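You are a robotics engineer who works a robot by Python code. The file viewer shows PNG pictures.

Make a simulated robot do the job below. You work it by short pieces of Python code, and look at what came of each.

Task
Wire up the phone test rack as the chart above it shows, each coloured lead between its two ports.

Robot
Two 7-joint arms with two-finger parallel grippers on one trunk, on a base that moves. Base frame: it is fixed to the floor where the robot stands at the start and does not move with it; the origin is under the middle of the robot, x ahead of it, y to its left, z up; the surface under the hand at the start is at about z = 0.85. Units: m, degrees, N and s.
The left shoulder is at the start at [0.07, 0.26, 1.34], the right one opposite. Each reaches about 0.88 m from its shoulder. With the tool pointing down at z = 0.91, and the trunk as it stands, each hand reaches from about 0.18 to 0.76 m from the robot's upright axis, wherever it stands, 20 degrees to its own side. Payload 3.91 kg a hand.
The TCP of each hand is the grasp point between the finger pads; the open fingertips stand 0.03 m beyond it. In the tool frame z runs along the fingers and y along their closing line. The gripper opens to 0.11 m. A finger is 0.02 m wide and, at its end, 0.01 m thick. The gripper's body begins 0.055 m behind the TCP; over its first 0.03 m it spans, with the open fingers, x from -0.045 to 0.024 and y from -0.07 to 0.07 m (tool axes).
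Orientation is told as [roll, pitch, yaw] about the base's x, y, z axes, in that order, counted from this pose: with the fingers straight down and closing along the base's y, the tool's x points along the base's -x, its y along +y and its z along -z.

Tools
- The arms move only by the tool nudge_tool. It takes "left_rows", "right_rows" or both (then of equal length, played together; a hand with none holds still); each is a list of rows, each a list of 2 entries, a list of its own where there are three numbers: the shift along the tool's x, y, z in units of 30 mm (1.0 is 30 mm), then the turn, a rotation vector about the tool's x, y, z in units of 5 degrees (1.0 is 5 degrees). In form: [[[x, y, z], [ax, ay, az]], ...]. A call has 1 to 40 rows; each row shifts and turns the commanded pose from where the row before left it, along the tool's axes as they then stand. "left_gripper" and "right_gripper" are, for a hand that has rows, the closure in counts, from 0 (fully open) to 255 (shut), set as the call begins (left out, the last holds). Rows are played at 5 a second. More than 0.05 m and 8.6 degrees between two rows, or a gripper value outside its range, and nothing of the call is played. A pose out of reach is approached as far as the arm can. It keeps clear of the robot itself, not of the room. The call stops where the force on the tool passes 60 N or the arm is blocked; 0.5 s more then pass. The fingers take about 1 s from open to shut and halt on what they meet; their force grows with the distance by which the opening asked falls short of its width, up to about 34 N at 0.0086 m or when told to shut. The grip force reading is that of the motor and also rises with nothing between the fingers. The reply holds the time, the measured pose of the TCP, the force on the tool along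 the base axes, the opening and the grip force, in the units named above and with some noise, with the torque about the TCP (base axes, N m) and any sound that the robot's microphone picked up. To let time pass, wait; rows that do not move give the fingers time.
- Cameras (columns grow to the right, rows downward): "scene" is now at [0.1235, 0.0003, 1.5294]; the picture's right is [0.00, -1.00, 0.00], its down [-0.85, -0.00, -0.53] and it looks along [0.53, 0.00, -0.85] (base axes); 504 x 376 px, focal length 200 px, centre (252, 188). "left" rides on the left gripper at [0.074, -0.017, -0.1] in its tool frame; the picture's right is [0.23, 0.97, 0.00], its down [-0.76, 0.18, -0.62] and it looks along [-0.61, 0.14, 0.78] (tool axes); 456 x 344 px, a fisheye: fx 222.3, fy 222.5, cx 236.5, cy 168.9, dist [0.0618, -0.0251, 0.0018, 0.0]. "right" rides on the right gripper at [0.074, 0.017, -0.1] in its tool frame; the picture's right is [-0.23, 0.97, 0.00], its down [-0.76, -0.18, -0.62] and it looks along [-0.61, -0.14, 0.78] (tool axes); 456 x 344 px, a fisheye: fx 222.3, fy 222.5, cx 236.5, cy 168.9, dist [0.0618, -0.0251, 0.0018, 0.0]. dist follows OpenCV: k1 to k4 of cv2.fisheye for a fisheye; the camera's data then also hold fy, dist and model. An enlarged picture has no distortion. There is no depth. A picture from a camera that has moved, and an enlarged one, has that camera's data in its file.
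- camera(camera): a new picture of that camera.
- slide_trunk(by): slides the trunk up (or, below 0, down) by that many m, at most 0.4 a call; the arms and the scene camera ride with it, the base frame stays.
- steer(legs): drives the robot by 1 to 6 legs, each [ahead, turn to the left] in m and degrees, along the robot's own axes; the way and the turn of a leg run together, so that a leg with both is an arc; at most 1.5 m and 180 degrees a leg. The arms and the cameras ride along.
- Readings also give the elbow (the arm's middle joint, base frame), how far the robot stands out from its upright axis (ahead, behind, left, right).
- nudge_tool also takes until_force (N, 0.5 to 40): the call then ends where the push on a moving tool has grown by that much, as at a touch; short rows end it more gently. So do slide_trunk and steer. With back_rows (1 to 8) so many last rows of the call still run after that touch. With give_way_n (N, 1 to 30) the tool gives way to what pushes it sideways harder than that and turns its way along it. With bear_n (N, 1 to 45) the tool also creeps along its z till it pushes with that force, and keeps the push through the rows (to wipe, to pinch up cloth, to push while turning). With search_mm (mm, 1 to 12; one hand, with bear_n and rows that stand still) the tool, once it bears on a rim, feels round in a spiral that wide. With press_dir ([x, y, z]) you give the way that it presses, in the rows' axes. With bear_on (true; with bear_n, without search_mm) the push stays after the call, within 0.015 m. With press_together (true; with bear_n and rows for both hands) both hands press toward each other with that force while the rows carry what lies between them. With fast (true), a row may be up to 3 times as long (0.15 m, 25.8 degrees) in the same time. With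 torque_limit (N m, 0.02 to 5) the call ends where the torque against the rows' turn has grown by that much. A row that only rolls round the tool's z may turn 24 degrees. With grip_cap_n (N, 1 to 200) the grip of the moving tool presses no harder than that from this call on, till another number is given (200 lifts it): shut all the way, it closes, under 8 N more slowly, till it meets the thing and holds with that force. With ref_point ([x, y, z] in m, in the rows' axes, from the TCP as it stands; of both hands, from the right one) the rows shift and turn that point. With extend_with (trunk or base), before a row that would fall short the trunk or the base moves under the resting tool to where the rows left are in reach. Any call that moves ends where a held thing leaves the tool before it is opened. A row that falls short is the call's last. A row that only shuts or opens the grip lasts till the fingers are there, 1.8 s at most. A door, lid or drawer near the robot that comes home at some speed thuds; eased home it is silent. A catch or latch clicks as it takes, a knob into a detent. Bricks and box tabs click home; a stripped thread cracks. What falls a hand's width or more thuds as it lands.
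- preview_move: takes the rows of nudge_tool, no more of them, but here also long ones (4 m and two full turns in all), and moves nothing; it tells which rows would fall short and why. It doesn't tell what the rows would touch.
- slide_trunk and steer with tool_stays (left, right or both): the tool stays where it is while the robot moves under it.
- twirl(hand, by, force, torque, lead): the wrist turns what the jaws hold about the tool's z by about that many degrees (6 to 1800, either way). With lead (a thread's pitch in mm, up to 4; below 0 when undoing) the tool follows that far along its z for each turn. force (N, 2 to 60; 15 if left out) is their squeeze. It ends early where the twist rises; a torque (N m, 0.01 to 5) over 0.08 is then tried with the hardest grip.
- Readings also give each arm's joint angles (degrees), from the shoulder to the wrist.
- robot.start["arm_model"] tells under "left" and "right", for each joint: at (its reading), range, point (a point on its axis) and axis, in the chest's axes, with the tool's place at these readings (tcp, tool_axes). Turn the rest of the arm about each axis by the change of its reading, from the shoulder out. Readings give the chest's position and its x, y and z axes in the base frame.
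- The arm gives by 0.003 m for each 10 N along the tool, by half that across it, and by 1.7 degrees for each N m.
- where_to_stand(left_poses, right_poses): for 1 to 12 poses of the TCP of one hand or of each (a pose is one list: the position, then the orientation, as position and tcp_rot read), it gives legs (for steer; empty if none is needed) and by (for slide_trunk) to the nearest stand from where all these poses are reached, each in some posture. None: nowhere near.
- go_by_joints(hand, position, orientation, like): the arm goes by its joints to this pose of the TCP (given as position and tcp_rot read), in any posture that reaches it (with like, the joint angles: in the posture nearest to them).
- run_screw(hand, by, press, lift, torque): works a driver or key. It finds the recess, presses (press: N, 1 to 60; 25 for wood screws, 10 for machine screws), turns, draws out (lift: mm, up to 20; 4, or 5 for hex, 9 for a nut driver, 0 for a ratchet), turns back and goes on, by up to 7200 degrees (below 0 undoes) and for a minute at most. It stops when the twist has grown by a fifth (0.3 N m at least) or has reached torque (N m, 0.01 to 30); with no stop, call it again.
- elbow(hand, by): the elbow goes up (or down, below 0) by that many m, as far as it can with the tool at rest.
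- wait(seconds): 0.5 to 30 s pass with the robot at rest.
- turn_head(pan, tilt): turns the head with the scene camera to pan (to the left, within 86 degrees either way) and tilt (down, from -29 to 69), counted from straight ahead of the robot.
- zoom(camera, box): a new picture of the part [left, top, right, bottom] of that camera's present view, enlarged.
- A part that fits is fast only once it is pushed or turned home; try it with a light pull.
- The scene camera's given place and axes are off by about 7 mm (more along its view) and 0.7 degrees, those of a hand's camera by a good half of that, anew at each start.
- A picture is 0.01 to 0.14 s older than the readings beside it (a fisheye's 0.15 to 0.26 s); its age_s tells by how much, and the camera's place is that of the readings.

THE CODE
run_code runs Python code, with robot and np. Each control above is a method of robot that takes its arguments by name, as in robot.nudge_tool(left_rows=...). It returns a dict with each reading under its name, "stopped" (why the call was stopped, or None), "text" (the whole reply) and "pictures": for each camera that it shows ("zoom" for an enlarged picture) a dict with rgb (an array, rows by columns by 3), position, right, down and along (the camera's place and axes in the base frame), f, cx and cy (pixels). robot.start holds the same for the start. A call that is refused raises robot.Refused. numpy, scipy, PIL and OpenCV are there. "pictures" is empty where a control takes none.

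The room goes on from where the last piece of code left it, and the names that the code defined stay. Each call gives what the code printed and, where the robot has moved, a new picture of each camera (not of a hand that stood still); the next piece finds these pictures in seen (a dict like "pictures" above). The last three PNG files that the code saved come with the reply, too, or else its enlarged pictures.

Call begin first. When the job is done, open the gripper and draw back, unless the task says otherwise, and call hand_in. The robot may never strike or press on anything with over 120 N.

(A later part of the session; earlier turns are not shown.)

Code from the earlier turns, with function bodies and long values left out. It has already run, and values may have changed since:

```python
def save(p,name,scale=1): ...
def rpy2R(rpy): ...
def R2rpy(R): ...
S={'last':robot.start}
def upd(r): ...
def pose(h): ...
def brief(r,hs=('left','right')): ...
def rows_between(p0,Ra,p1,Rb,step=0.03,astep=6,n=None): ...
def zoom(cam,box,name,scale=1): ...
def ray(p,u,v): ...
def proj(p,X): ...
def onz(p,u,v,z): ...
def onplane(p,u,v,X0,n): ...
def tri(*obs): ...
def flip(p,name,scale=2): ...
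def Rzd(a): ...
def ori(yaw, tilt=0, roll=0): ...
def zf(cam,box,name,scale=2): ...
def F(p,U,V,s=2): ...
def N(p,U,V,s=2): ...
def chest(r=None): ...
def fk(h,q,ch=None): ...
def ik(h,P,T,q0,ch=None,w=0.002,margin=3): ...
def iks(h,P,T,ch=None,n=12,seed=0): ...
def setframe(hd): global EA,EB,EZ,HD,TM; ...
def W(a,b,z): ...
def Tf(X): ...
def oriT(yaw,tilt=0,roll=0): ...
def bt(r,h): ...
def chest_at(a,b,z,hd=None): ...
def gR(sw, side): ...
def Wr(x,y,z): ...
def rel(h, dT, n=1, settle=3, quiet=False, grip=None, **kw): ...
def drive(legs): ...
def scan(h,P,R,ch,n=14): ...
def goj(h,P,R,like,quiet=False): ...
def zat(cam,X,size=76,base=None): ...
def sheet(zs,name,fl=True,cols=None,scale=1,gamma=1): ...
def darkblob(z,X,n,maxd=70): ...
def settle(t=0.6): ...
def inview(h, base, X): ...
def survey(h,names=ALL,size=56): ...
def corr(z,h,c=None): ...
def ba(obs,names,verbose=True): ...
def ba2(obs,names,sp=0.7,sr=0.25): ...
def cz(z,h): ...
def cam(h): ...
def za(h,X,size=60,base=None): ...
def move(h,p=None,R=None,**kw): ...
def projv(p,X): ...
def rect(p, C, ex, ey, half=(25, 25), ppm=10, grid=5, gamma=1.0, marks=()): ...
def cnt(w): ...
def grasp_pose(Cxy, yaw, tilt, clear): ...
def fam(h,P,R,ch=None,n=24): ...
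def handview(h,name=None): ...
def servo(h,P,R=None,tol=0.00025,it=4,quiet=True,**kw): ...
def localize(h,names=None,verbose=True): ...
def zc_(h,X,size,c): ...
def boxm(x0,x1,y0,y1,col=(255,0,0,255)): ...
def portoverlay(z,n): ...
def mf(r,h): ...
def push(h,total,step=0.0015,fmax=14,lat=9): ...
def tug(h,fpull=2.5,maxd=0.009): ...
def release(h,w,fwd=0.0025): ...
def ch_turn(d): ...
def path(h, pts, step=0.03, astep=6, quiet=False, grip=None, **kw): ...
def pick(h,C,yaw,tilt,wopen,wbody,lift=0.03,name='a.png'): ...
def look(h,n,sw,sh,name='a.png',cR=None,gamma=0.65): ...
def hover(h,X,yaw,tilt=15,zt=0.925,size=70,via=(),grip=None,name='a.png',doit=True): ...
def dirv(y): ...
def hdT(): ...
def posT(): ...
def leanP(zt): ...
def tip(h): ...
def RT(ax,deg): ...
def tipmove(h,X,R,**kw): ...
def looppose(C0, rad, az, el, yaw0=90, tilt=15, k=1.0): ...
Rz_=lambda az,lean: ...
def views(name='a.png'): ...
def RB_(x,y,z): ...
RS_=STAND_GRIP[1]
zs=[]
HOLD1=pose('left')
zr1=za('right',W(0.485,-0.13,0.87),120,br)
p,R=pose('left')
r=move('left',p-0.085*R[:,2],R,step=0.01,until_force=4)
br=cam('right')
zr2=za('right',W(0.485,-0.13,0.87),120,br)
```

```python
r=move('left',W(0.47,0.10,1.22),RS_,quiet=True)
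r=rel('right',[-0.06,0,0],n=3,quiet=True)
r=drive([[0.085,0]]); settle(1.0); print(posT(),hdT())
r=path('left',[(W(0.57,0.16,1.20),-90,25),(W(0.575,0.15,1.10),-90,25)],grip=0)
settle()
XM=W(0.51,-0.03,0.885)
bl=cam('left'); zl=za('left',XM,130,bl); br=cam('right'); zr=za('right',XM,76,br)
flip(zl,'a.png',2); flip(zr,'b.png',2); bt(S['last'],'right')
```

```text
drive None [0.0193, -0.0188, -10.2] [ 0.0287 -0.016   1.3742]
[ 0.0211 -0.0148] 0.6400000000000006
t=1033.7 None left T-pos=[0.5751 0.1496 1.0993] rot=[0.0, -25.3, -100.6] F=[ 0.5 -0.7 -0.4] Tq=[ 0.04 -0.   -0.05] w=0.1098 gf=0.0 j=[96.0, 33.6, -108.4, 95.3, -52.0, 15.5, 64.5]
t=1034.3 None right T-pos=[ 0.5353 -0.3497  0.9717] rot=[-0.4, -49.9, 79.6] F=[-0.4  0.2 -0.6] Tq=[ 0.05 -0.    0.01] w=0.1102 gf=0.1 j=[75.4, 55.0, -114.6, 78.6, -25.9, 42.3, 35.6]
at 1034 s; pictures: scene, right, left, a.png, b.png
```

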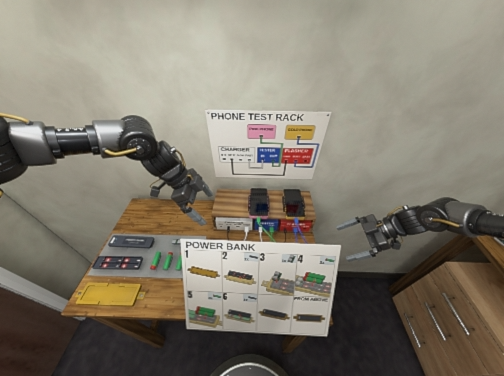

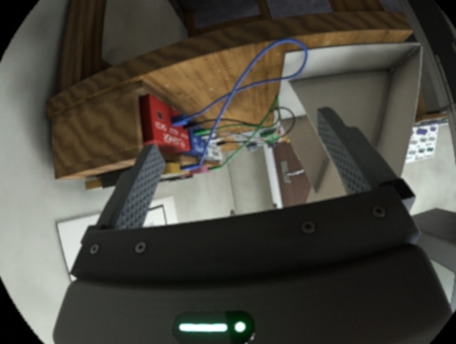

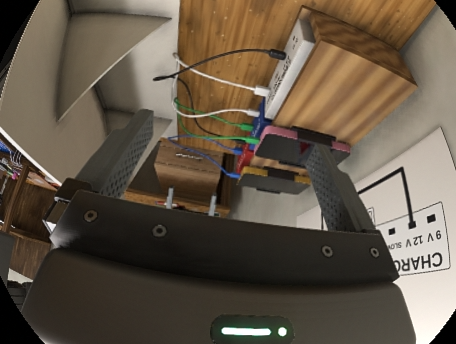

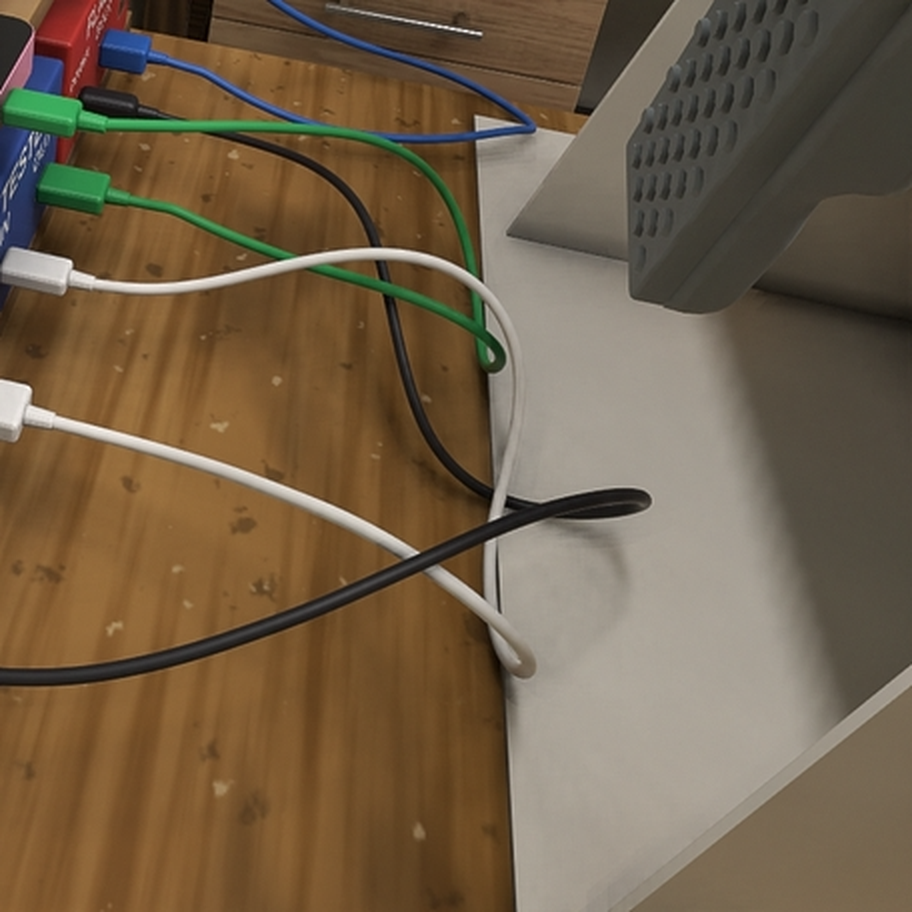

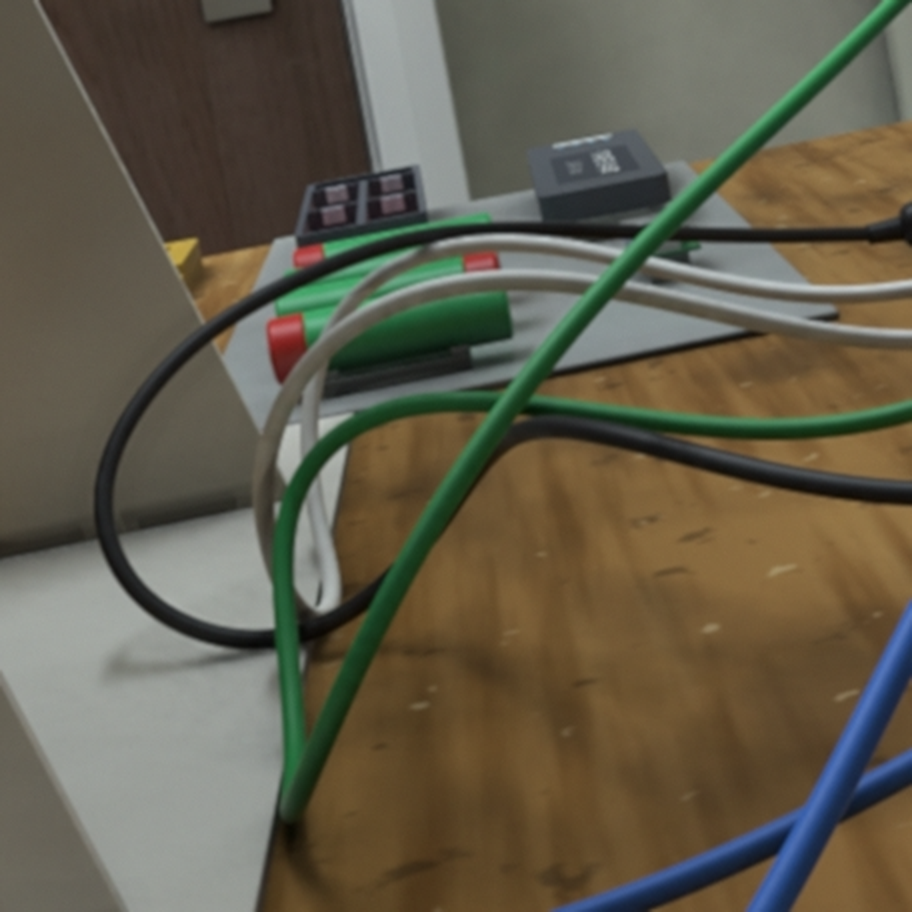

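```python
def dens(pl,n=15):
    pl=np.array(pl,float); return np.vstack([np.linspace(pl[i],pl[i+1],n,endpoint=False) for i in range(len(pl)-1)]+[pl[-1:]])
def curve(zA,A,zB,B,name=''):
    Bd=dens(B); out=[]
    for U,V in A:
        best=min((tri(F(zA,U,V),F(zB,u,v)) for u,v in Bd),key=lambda t:t[1][0])
        out.append(np.r_[Tf(best[0]),best[1][0]])
    out=np.array(out); print(name); print(np.round(out,4)); return out
wr=curve(zl,[(95,284),(170,289),(250,275),(320,258),(385,253),(440,264),(480,288)],zr,[(912,339),(830,334),(740,318),(660,298),(580,282),(510,279),(440,287),(380,309),(330,342),(290,392),(266,450)],'white right')
wl=curve(zl,[(55,421),(150,450),(250,484),(350,522),(430,570),(490,618)],zr,[(912,288),(830,293),(750,288),(680,272),(600,253),(510,241),(440,250),(385,275),(345,310),(318,370),(309,440)],'white left')
go=curve(zl,[(130,201),(180,213),(250,243),(320,269),(400,293),(460,318)],zr,[(912,412),(830,426),(750,428),(650,418),(540,406),(450,402),(380,416),(330,445),(297,490),(283,560)],'green OUT')
gp_=curve(zl,[(105,125),(200,127),(300,129),(370,138),(420,165),(455,210)],zr,[(900,5),(800,95),(700,190),(600,292),(520,395),(450,505),(400,580),(350,680),(300,795)],'green phone')
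bk=curve(zl,[(10,677),(150,655),(300,606),(430,557),(550,510),(620,497)],zr,[(870,233),(700,232),(560,229),(440,229),(340,260),(250,302),(180,362),(125,425),(102,500)],'black left')
for uv in [(476,118),(490,400),(513,900),(508,235)]: print(uv,Tf(onz(*F(zl,*uv),0.853)))
print('rib', Tf(onplane(*F(zr,0,680),W(0,-0.157,0),EB)),Tf(onplane(*F(zr,130,912),W(0,-0.157,0),EB)))
```

```text
white right
[[ 0.5984 -0.0361  0.889   9.1   ]
 [ 0.5845 -0.0445  0.8895  0.    ]
 [ 0.5608 -0.0486  0.8982  0.1   ]
 [ 0.541  -0.0521  0.9075  0.1   ]
 [ 0.5224 -0.0531  0.9137  0.2   ]
 [ 0.5059 -0.0525  0.9144  0.1   ]
 [ 0.493  -0.0504  0.9104  0.1   ]]
white left
[[0.6028 0.0151 0.8865 3.    ]
 [0.5786 0.0183 0.8889 0.    ]
 [0.5516 0.0293 0.8976 0.2   ]
 [0.5269 0.0407 0.9058 0.    ]
 [0.508  0.0494 0.9066 0.1   ]
 [0.4931 0.0535 0.901  0.1   ]]
green OUT
[[ 0.5928 -0.08    0.8877 12.9   ]
 [ 0.5838 -0.0847  0.8864  4.4   ]
 [ 0.5627 -0.0795  0.8856  0.1   ]
 [ 0.5392 -0.0689  0.8897  0.1   ]
 [ 0.5143 -0.0589  0.8952  0.2   ]
 [ 0.4958 -0.0527  0.8957  0.    ]]
green phone
[[ 0.6037 -0.0355  0.9483  6.1   ]
 [ 0.5835 -0.0586  0.9415  0.2   ]
 [ 0.5534 -0.0885  0.9282  0.1   ]
 [ 0.5292 -0.1112  0.9154  0.1   ]
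 [ 0.5085 -0.1268  0.8981  0.    ]
 [ 0.4923 -0.1292  0.8802  0.1   ]]
black left
[[0.5968 0.0876 0.8878 0.2   ]
 [0.5677 0.0791 0.8948 0.4   ]
 [0.5366 0.0647 0.9037 0.    ]
 [0.5085 0.0494 0.9109 0.3   ]
 [0.4795 0.0263 0.9095 0.2   ]
 [0.458  0.0088 0.9011 0.    ]]
(476, 118) [ 0.4742 -0.2402  0.853 ]
(490, 400) [ 0.4765 -0.0669  0.853 ]
(513, 900) [0.4789 0.0848 0.853 ]
(508, 235) [ 0.465  -0.1582  0.853 ]
rib [ 0.4501 -0.157   0.8939] [ 0.4601 -0.157   0.862 ]
at 1034 s; pictures: none, as the robot has not moved
```

```python
RL_=oriT(-180,6)
XP=W(0.502,-0.054,0.890)
p0_,R0_=pose('left')
rows=rows_between(p0_,R0_,W(0.58,0.08,1.17),oriT(-135,15))+rows_between(W(0.58,0.08,1.17),oriT(-135,15),W(0.54,-0.054,1.15),RL_)
print(robot.preview_move(left_rows=rows)['text'])
r=path('left',[(W(0.58,0.08,1.17),-135,15),(W(0.545,-0.054,1.15),-180,6)],grip=cnt(0.024))
r=tipmove('left',XP+W(0.012,0,0.10),RL_,step=0.015,until_force=2)
settle(); bl=cam('left'); flip(bl,'a.png',2); print(Tf(S['last']['left_elbow']))
```

```text
every row is in reach
t=1038.3 None left T-pos=[ 0.5458 -0.0529  1.15  ] rot=[-0.2, -6.0, 169.3] F=[-0.7 -0.4 -0.1] Tq=[-0.01 -0.   -0.01] w=0.0244 gf=0.1 j=[113.1, -12.8, -124.0, 75.0, -56.9, 37.4, -0.3]
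t=1044.2 None left T-pos=[ 0.5157 -0.0547  1.0193] rot=[-0.2, -6.0, 169.4] F=[ 0.5 -0.5 -1.6] Tq=[-0.    0.02 -0.04] w=0.0244 gf=0.1 j=[96.6, -12.8, -124.0, 75.1, -57.0, 20.9, -0.2]
[0.4532 0.1404 1.3969]
at 1045 s; pictures: scene, left, a.png
```

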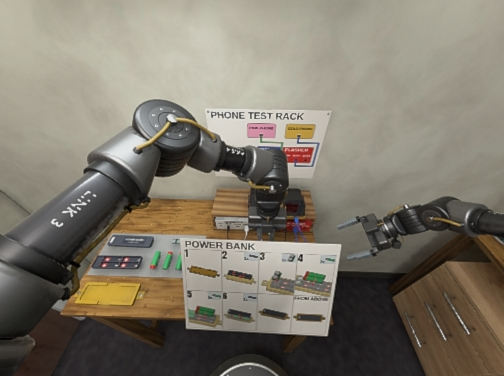

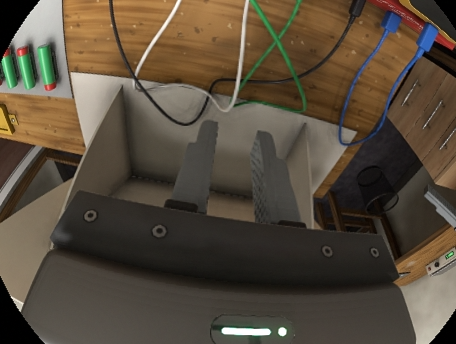

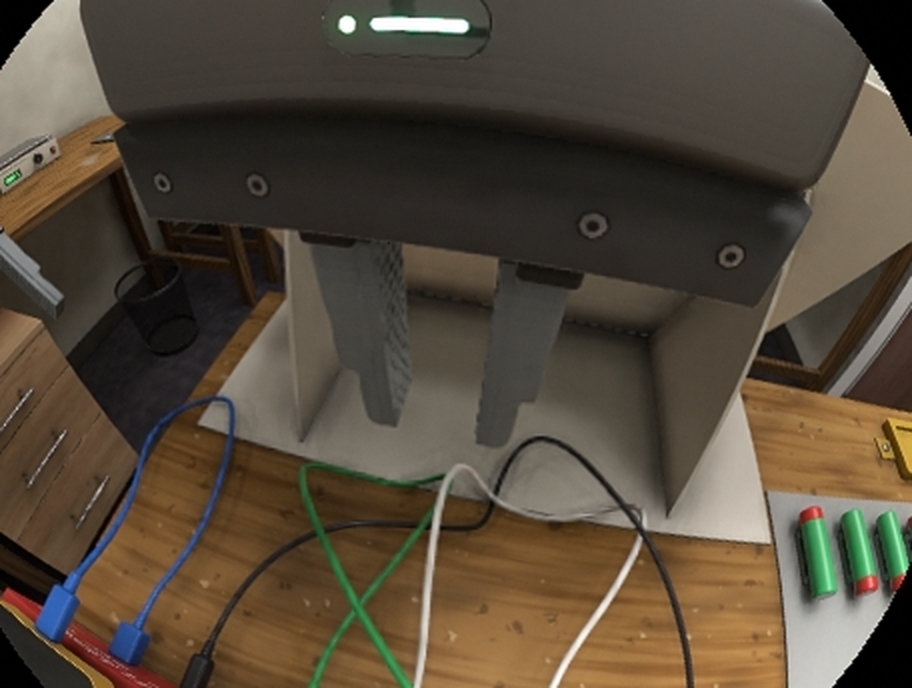

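```python
r=tipmove('left',XP+W(0.004,0,0.035),RL_,step=0.008,until_force=3,quiet=True)
r=tipmove('left',XP,RL_,step=0.004,until_force=3)
z1=handview('left'); br=cam('right'); zr=za('right',XM,76,br)
sheet([z1,zr],'a.png',scale=1.4)
```

```text
t=1050.4 None left T-pos=[ 0.5057 -0.0533  0.919 ] rot=[-0.2, -6.0, 169.4] F=[ 0.4 -0.5  0.2] Tq=[ 0.    0.   -0.02] w=0.0244 gf=0.1 j=[81.8, -14.1, -123.4, 63.8, -59.3, 11.9, -8.7]
at 1051 s; pictures: scene, left, a.png
```

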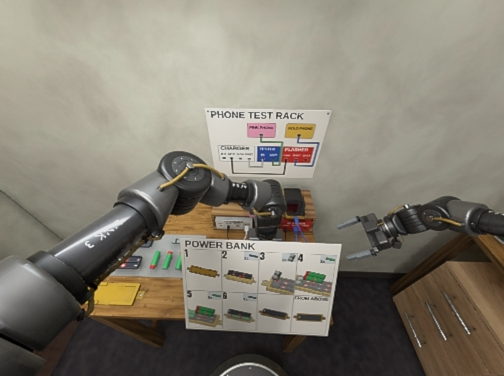

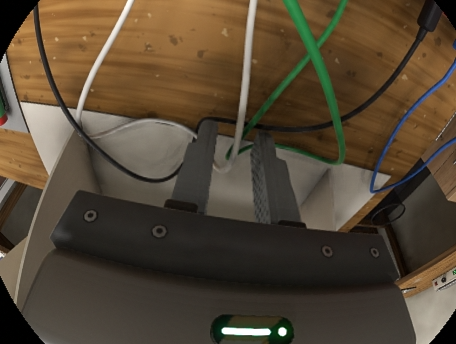

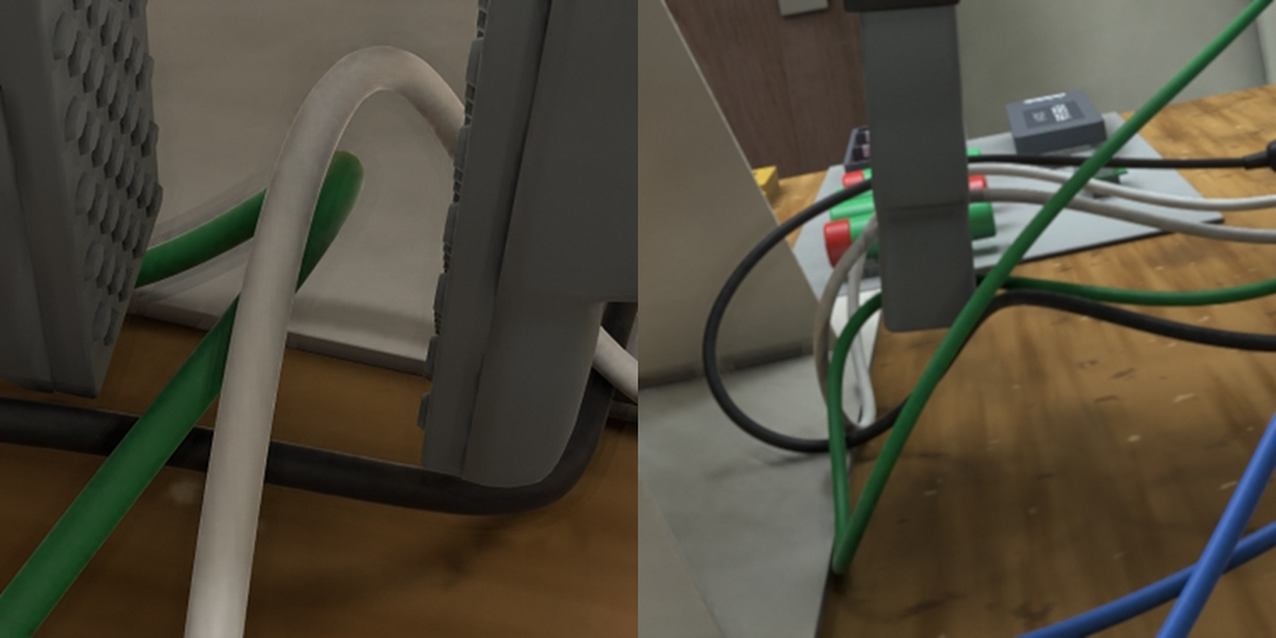

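```python
r=rel('left',[0,0,0],grip=cnt(0.010),settle=4,quiet=True)
r=rel('left',[0,0,0],grip=cnt(0.0018),settle=6)
PIN=pose('left'); AX=W(0.603,-0.054,0.887)
def swing(h,pin,deg,back=0.0,**kw):
    Rr=RT(EB,deg); P=AX+Rr@(pin[0]-AX+back*EA); return move(h,P,Rr@pin[1],step=0.003,**kw)
print(Tf(AX+RT(EB,10)@(tip('left')-AX)))
zs=[]; br=cam('right'); zs.append(za('right',XM,76,br))
for dg in (5,10,15):
    r=swing('left',PIN,dg,back=0.001,until_force=2,settle=4); print(np.round(mf(r,'left'),1))
    br=cam('right'); zs.append(za('right',XM,76,br))
    if r['stopped']: break
sheet(zs,'a.png',cols=2,scale=1.2)
```

```text
t=1054.6 None left T-pos=[ 0.5065 -0.0542  0.9197] rot=[-0.3, -6.1, 169.4] F=[-0.8  0.3 -0.9] Tq=[-0.    0.02  0.01] w=0.003 gf=34.2 j=[81.8, -14.1, -123.4, 63.8, -59.4, 11.9, -8.7]
[ 0.5053 -0.0541  0.9071]
t=1056.4 None left T-pos=[ 0.5096 -0.0542  0.9289] rot=[-0.3, -10.9, 169.2] F=[-0.5  0.1  0.8] Tq=[ 0.02  0.04 -0.02] w=0.003 gf=33.8 j=[82.0, -15.6, -124.1, 57.7, -61.1, 20.2, -12.9]
[-0.1 -0.   0.2]
t=1058.0 None left T-pos=[ 0.5152 -0.0525  0.935 ] rot=[-0.1, -16.3, 169.6] F=[-0.8  0.1  0.2] Tq=[-0.03  0.    0.01] w=0.003 gf=33.9 j=[81.6, -18.4, -127.1, 49.0, -63.1, 30.8, -17.9]
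[-0.7 -0.1  0. ]
t=1059.8 None left T-pos=[ 0.5178 -0.0553  0.9438] rot=[-0.5, -20.8, 169.6] F=[-0.1  0.2 -0.8] Tq=[-0.02 -0.    0.02] w=0.003 gf=34.1 j=[81.1, -23.1, -134.5, 39.0, -64.2, 44.1, -22.4]
[-0.   0.2 -0.1]
at 1060 s; pictures: scene, left, a.png
```

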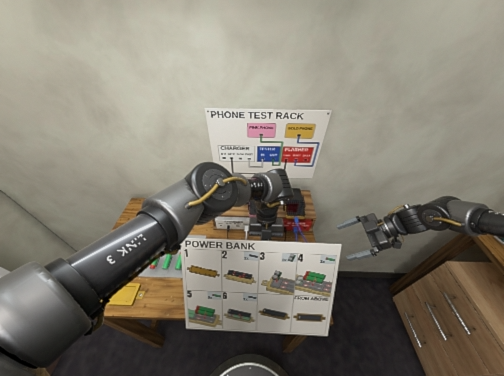

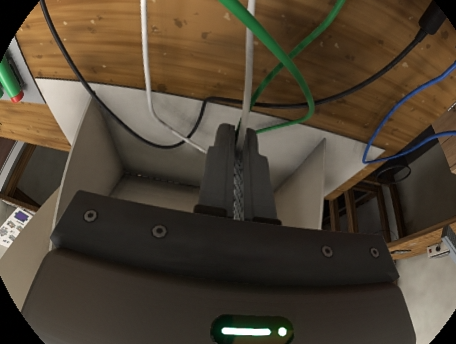

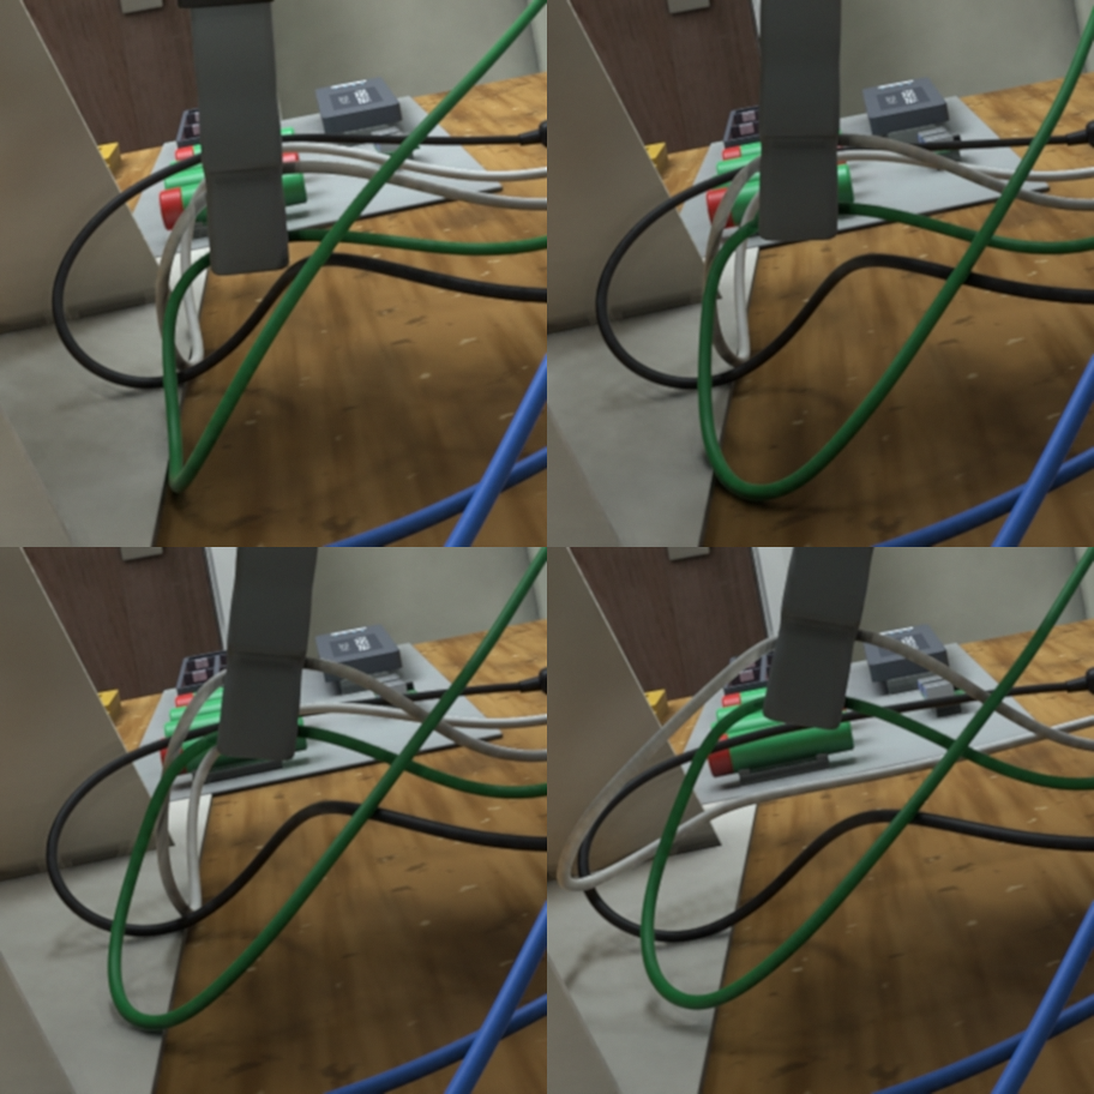

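```python
r=swing('left',PIN,11,back=0.001,until_force=2,settle=3)
r=rel('left',[0,0,0],grip=cnt(0.022),settle=8)
br=cam('right'); z1=za('right',XM,90,br)
p,R=pose('left'); r=move('left',p+W(0.010,0,0.06),oriT(-180,10),step=0.008,quiet=True)
r=move('left',p+W(0.015,0,0.11),oriT(-180,6),step=0.015)
settle(1.0); br=cam('right'); z2=za('right',XM,90,br); bl=cam('left')
sheet([z1,z2],'a.png',scale=1.3); flip(bl,'b.png')
```

```text
t=1061.3 None left T-pos=[ 0.5161 -0.0532  0.9372] rot=[-0.1, -17.2, 169.2] F=[0.  0.4 0.5] Tq=[-0.04 -0.03 -0.03] w=0.003 gf=33.6 j=[81.5, -19.3, -127.9, 46.8, -63.8, 33.1, -19.5]
t=1063.5 None left T-pos=[ 0.5162 -0.0534  0.9371] rot=[-0.1, -17.2, 169.2] F=[-1.4 -0.2 -1. ] Tq=[0.03 0.01 0.02] w=0.0217 gf=0.0 j=[81.4, -19.3, -128.0, 46.6, -63.8, 33.2, -19.6]
t=1067.0 None left T-pos=[ 0.5303 -0.0534  1.0479] rot=[0.1, -6.1, 169.4] F=[0.9 0.9 0.4] Tq=[ 0.04 -0.01 -0.02] w=0.0217 gf=0.1 j=[95.0, -10.6, -112.9, 70.6, -69.7, 18.4, -8.2]
at 1068 s; pictures: scene, left, a.png, b.png
```

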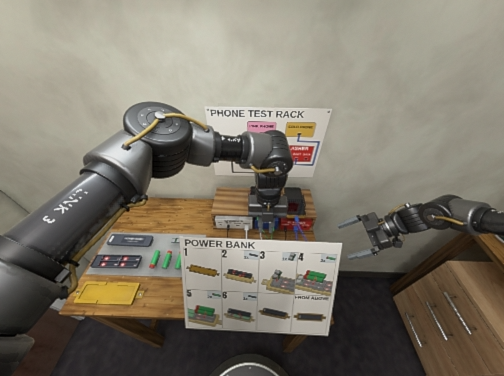

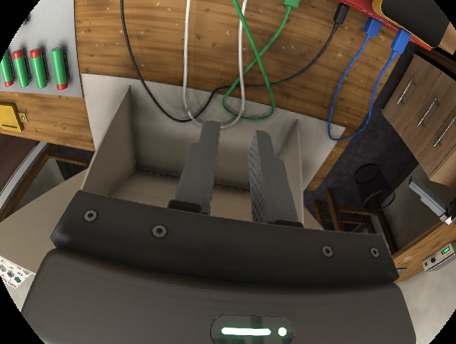

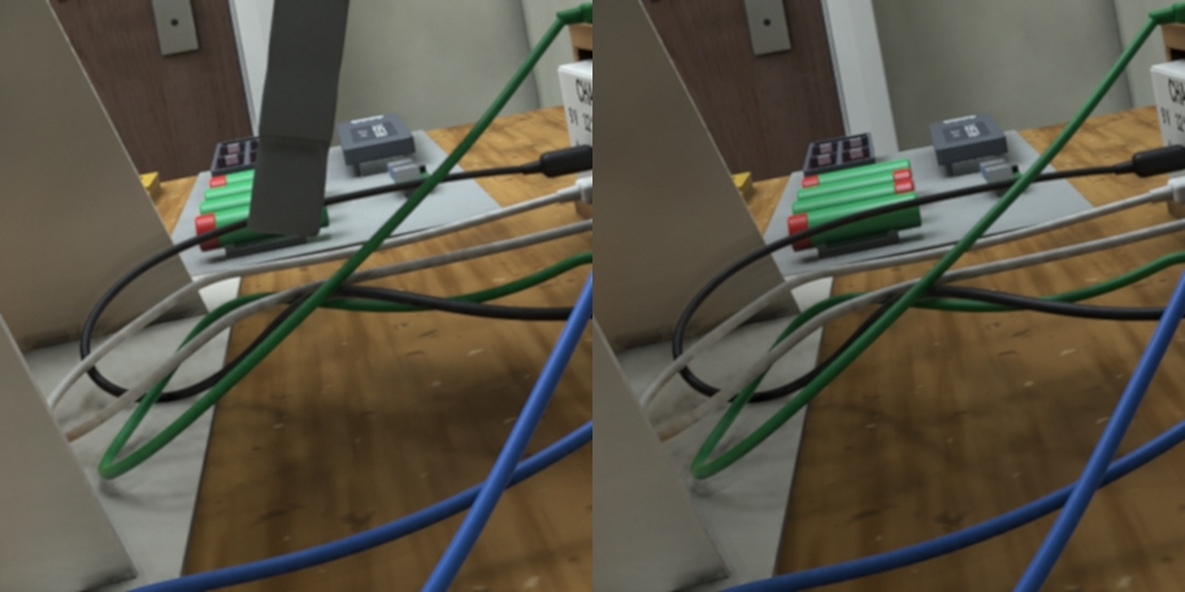

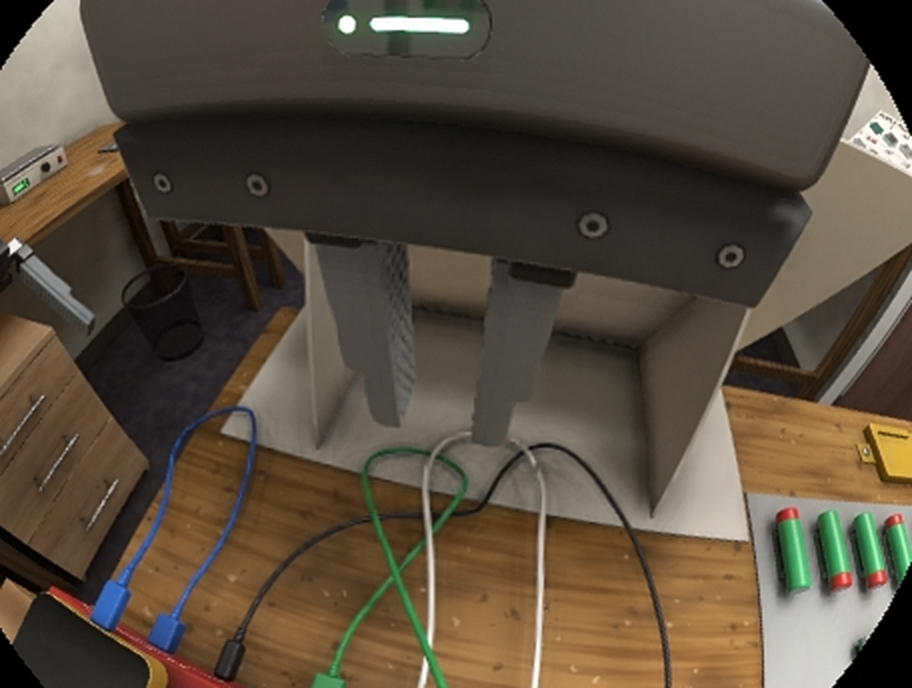

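```python
PH,RH=HOLD1; preH=PH-0.085*RH[:,2]
r=path('left',[(W(0.54,-0.05,1.19),-180,6),(W(0.52,-0.02,1.21),-135,10)],grip=cnt(0.045))
r=move('left',preH+[0,0,0.03],RH,step=0.015,quiet=True)
r=move('left',preH,RH,step=0.01,quiet=True)
settle(); b1=cam('left')
r=move('left',PH,RH,step=0.006,until_force=2.5)
r=rel('left',[0,0,0],grip=cnt(0.016),settle=5,quiet=True)
z1=handview('left'); sheet([b1,z1],'a.png',scale=1.4); print(mf(S['last'],'left'))
```

```text
t=1071.3 None left T-pos=[ 0.5214 -0.0201  1.2096] rot=[0.1, -9.7, -145.5] F=[ 0.8  0.2 -0.1] Tq=[-0.01 -0.01  0.02] w=0.0447 gf=0.0 j=[112.4, 1.8, -104.6, 87.4, -69.9, 30.2, 43.0]
t=1079.7 None left T-pos=[ 0.4275 -0.0312  1.1043] rot=[-31.9, -18.4, -90.0] F=[-0.3  0.9  0.4] Tq=[-0.03  0.    0.01] w=0.0447 gf=0.1 j=[89.0, 11.3, -95.3, 96.6, -63.5, 28.6, 95.2]
[0.3519 0.2391 0.25  ]
at 1082 s; pictures: scene, left, a.png
```

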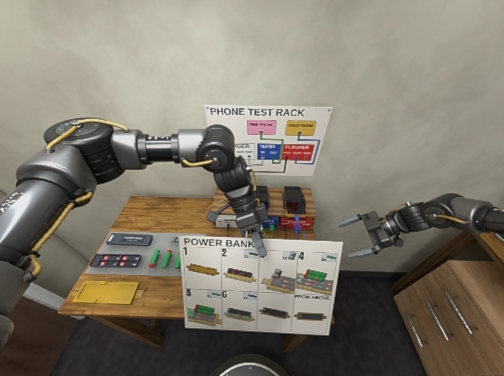

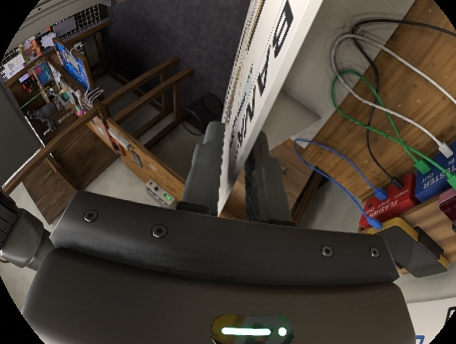

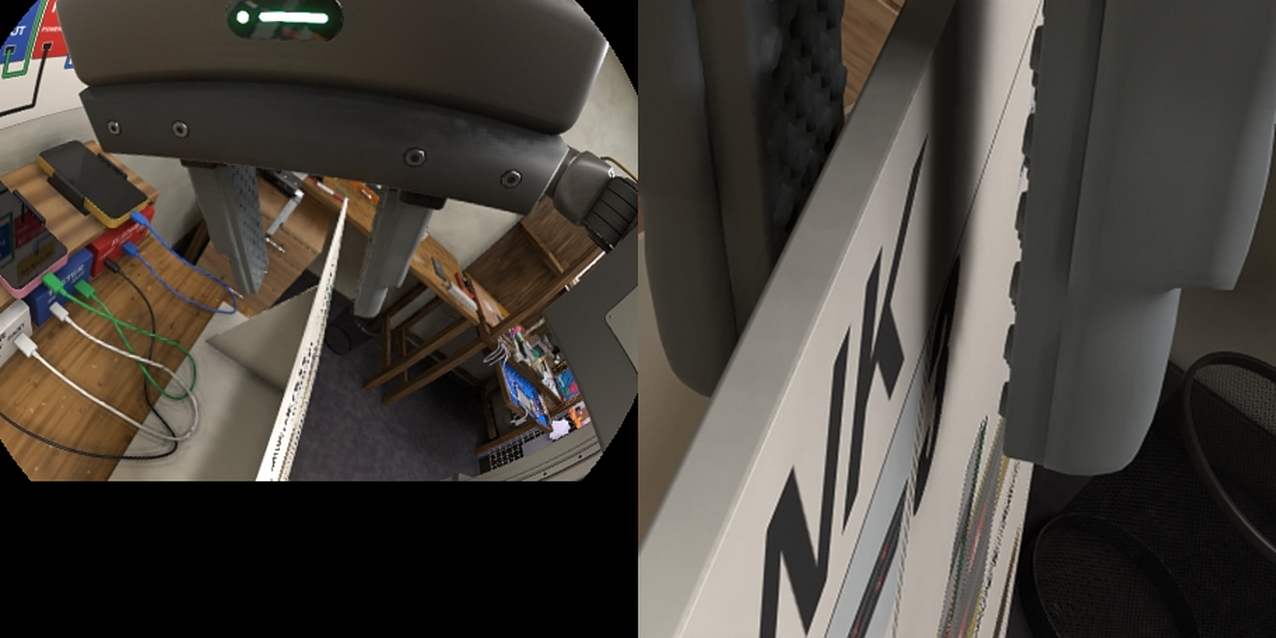

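```python
r=rel('left',[0,0,0],grip=cnt(0.009),settle=4,quiet=True)
r=rel('left',[0,0,0],grip=255,settle=7); HOLD2=pose('left'); print(np.round(mf(r,'left'),1))
r=rel('left',[0,-0.001,0.0008],settle=4); print(np.round(mf(r,'left'),1))
r=rel('right',[0.02,0,0],n=2,quiet=True)
zs=[]
for d in (0.02,0.02,0.02):
    r=rel('left',[d,0,0],n=8,settle=3,quiet=True,until_force=6); print(r['stopped'],Tf(pose('left')[0]),np.round(mf(r,'left'),1),np.round(Tf(r['left_torque']),2))
    br=cam('right'); zs.append(za('right',W(0.53,-0.13,0.88),130,br))
    bl=cam('left'); 
    if r['stopped']: break
zs.append(za('left',W(0.53,-0.03,0.88),150,bl))
sheet(zs,'a.png',cols=2,scale=1.2)
```

```text
t=1085.7 None left T-pos=[ 0.4286 -0.0308  1.1045] rot=[-31.9, -18.5, -90.2] F=[-0.4 -0.7  1.4] Tq=[-0.03 -0.04 -0.03] w=0.0026 gf=34.0 j=[89.1, 11.3, -95.3, 96.6, -63.5, 28.7, 95.1]
[-0.4  0.3  0.5]
t=1086.8 None left T-pos=[ 0.4287 -0.0331  1.1042] rot=[-31.9, -18.5, -90.2] F=[-0.2  1.1  1.2] Tq=[-0.03 -0.04 -0.05] w=0.0026 gf=34.0 j=[89.1, 11.2, -95.3, 96.5, -63.5, 28.7, 95.0]
[-0.2  1.4  0.4]
None [ 0.449  -0.0327  1.1058] [-1.   0.3  0.2] [ 0.01 -0.07 -0.04]
None [ 0.4705 -0.0329  1.1051] [-0.1  0.1  0.5] [-0.17 -0.1   0.04]
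None [ 0.4888 -0.0314  1.1057] [-1.1  0.4  1. ] [-0.03 -0.04 -0.01]
at 1095 s; pictures: scene, right, left, a.png
```

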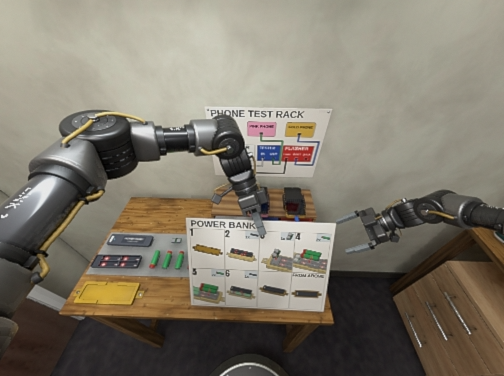

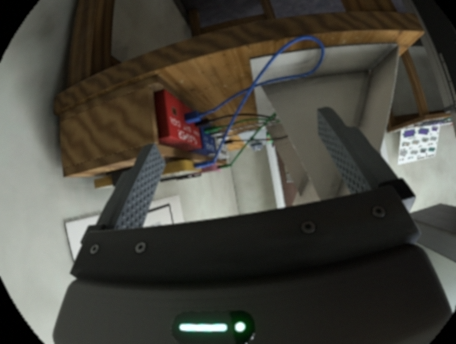

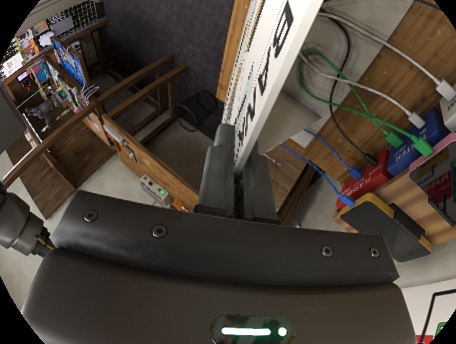

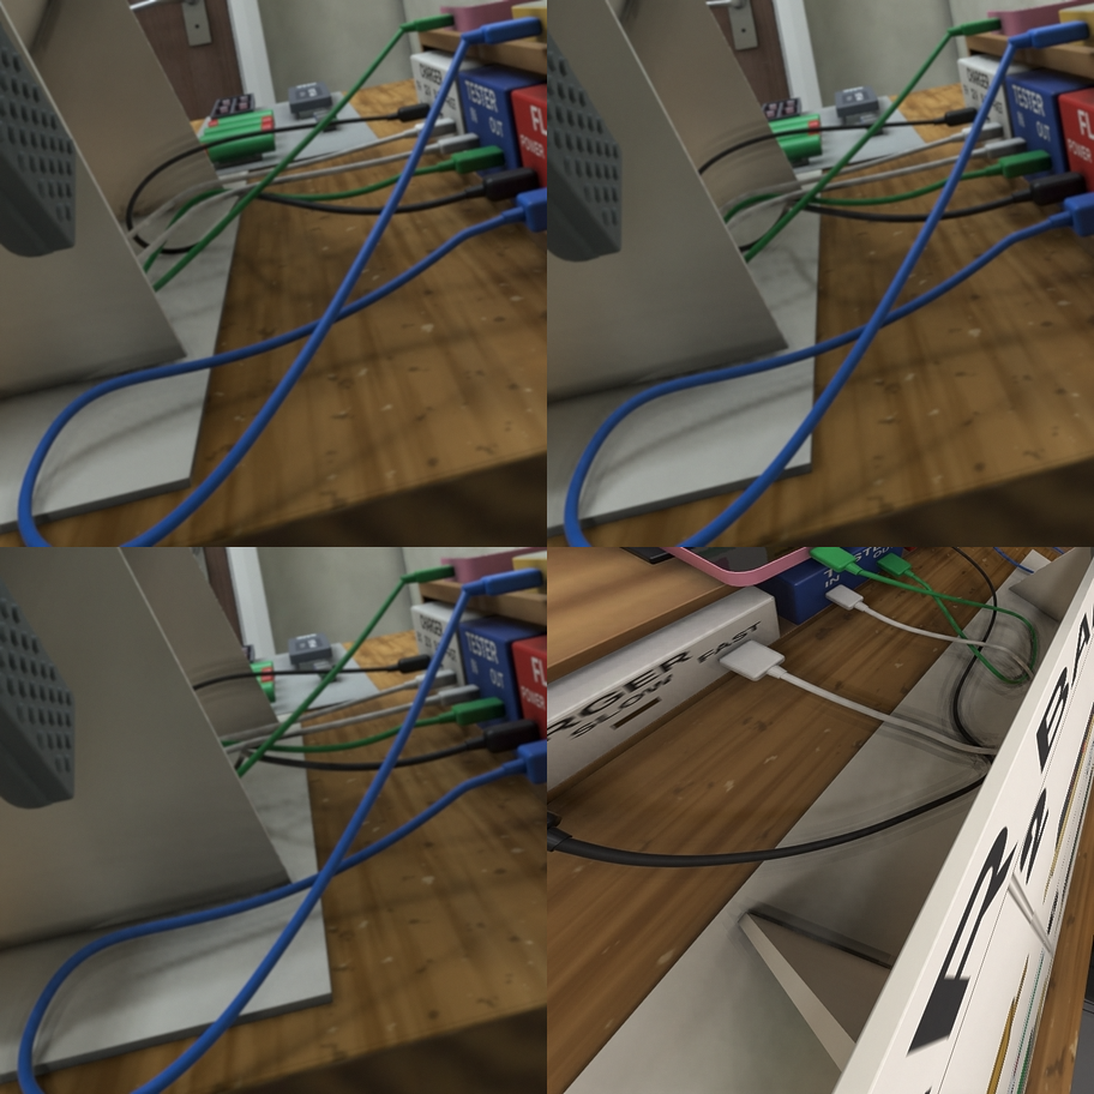

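```python
r=rel('left',[0,0,0.0006],settle=3,quiet=True); print(np.round(mf(r,'left'),1))
zs=[]
for d in (0.02,0.02):
    r=rel('left',[d,0,0],n=8,settle=3,quiet=True,until_force=6); print(r['stopped'],Tf(pose('left')[0]),np.round(mf(r,'left'),1),np.round(Tf(r['left_torque']),2))
    br=cam('right'); zs.append(za('right',W(0.57,-0.13,0.89),130,br))
    bl=cam('left'); zs.append(za('left',W(0.58,0.0,0.88),150,bl))
    if r['stopped']: break
sheet(zs,'a.png',cols=2,scale=1.2)
```

```text
[-0.2 -0.1 -1.8]
None [ 0.5099 -0.0295  1.1047] [ 0.1  0.2 -3. ] [ 0.02 -0.13 -0.01]
None [ 0.5314 -0.0316  1.1061] [ 0.2 -0.  -2.3] [-0.03 -0.11 -0.04]
at 1101 s; pictures: scene, left, a.png
```

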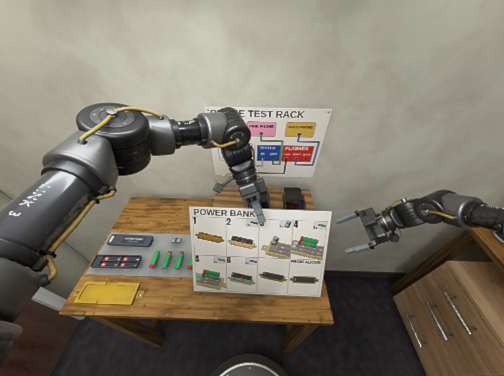

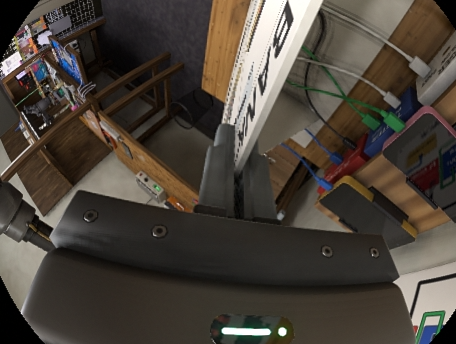

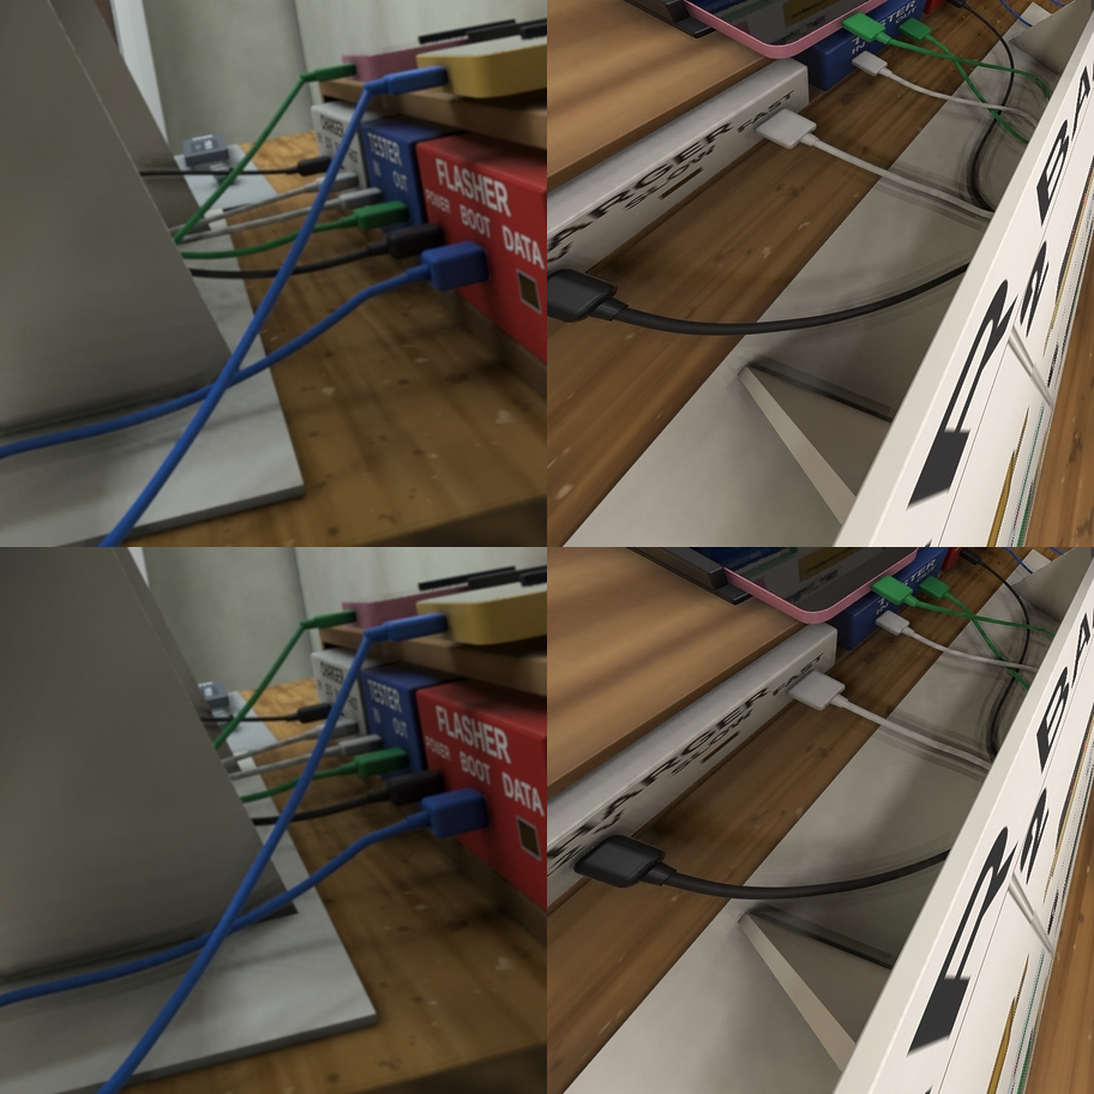

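```python
zs=[]
for d in (0.015,0.012):
    r=rel('left',[d,0,0],n=8,settle=4,quiet=True,until_force=6); print(r['stopped'],Tf(pose('left')[0]),np.round(mf(r,'left'),1),np.round(Tf(r['left_torque']),2))
    br=cam('right'); zs.append(za('right',W(0.57,-0.13,0.89),130,br))
    bl=cam('left'); zs.append(za('left',W(0.59,0.0,0.88),150,bl))
    if r['stopped']: break
for i in range(4):
    r=settle(0.8); f=mf(r,'left'); print(Tf(pose('left')[0]),np.round(f,1))
    if f[2]>-0.7: break
    r=rel('left',[0,0,-0.0005],settle=2,quiet=True)
sheet(zs,'a.png',cols=2,scale=1.2)
```

```text
None [ 0.5463 -0.0302  1.1057] [-0.2 -0.1 -2.6] [-0.03 -0.07 -0.02]
None [ 0.558  -0.0311  1.1062] [ 0.1  0.2 -2.9] [-0.01 -0.08 -0.02]
[ 0.558  -0.0311  1.1062] [-0.   0.  -2.6]
[ 0.5592 -0.0313  1.1049] [-0.1 -0.  -2.4]
[ 0.5584 -0.0301  1.105 ] [0.6 0.2 0.3]
at 1110 s; pictures: scene, left, a.png
```

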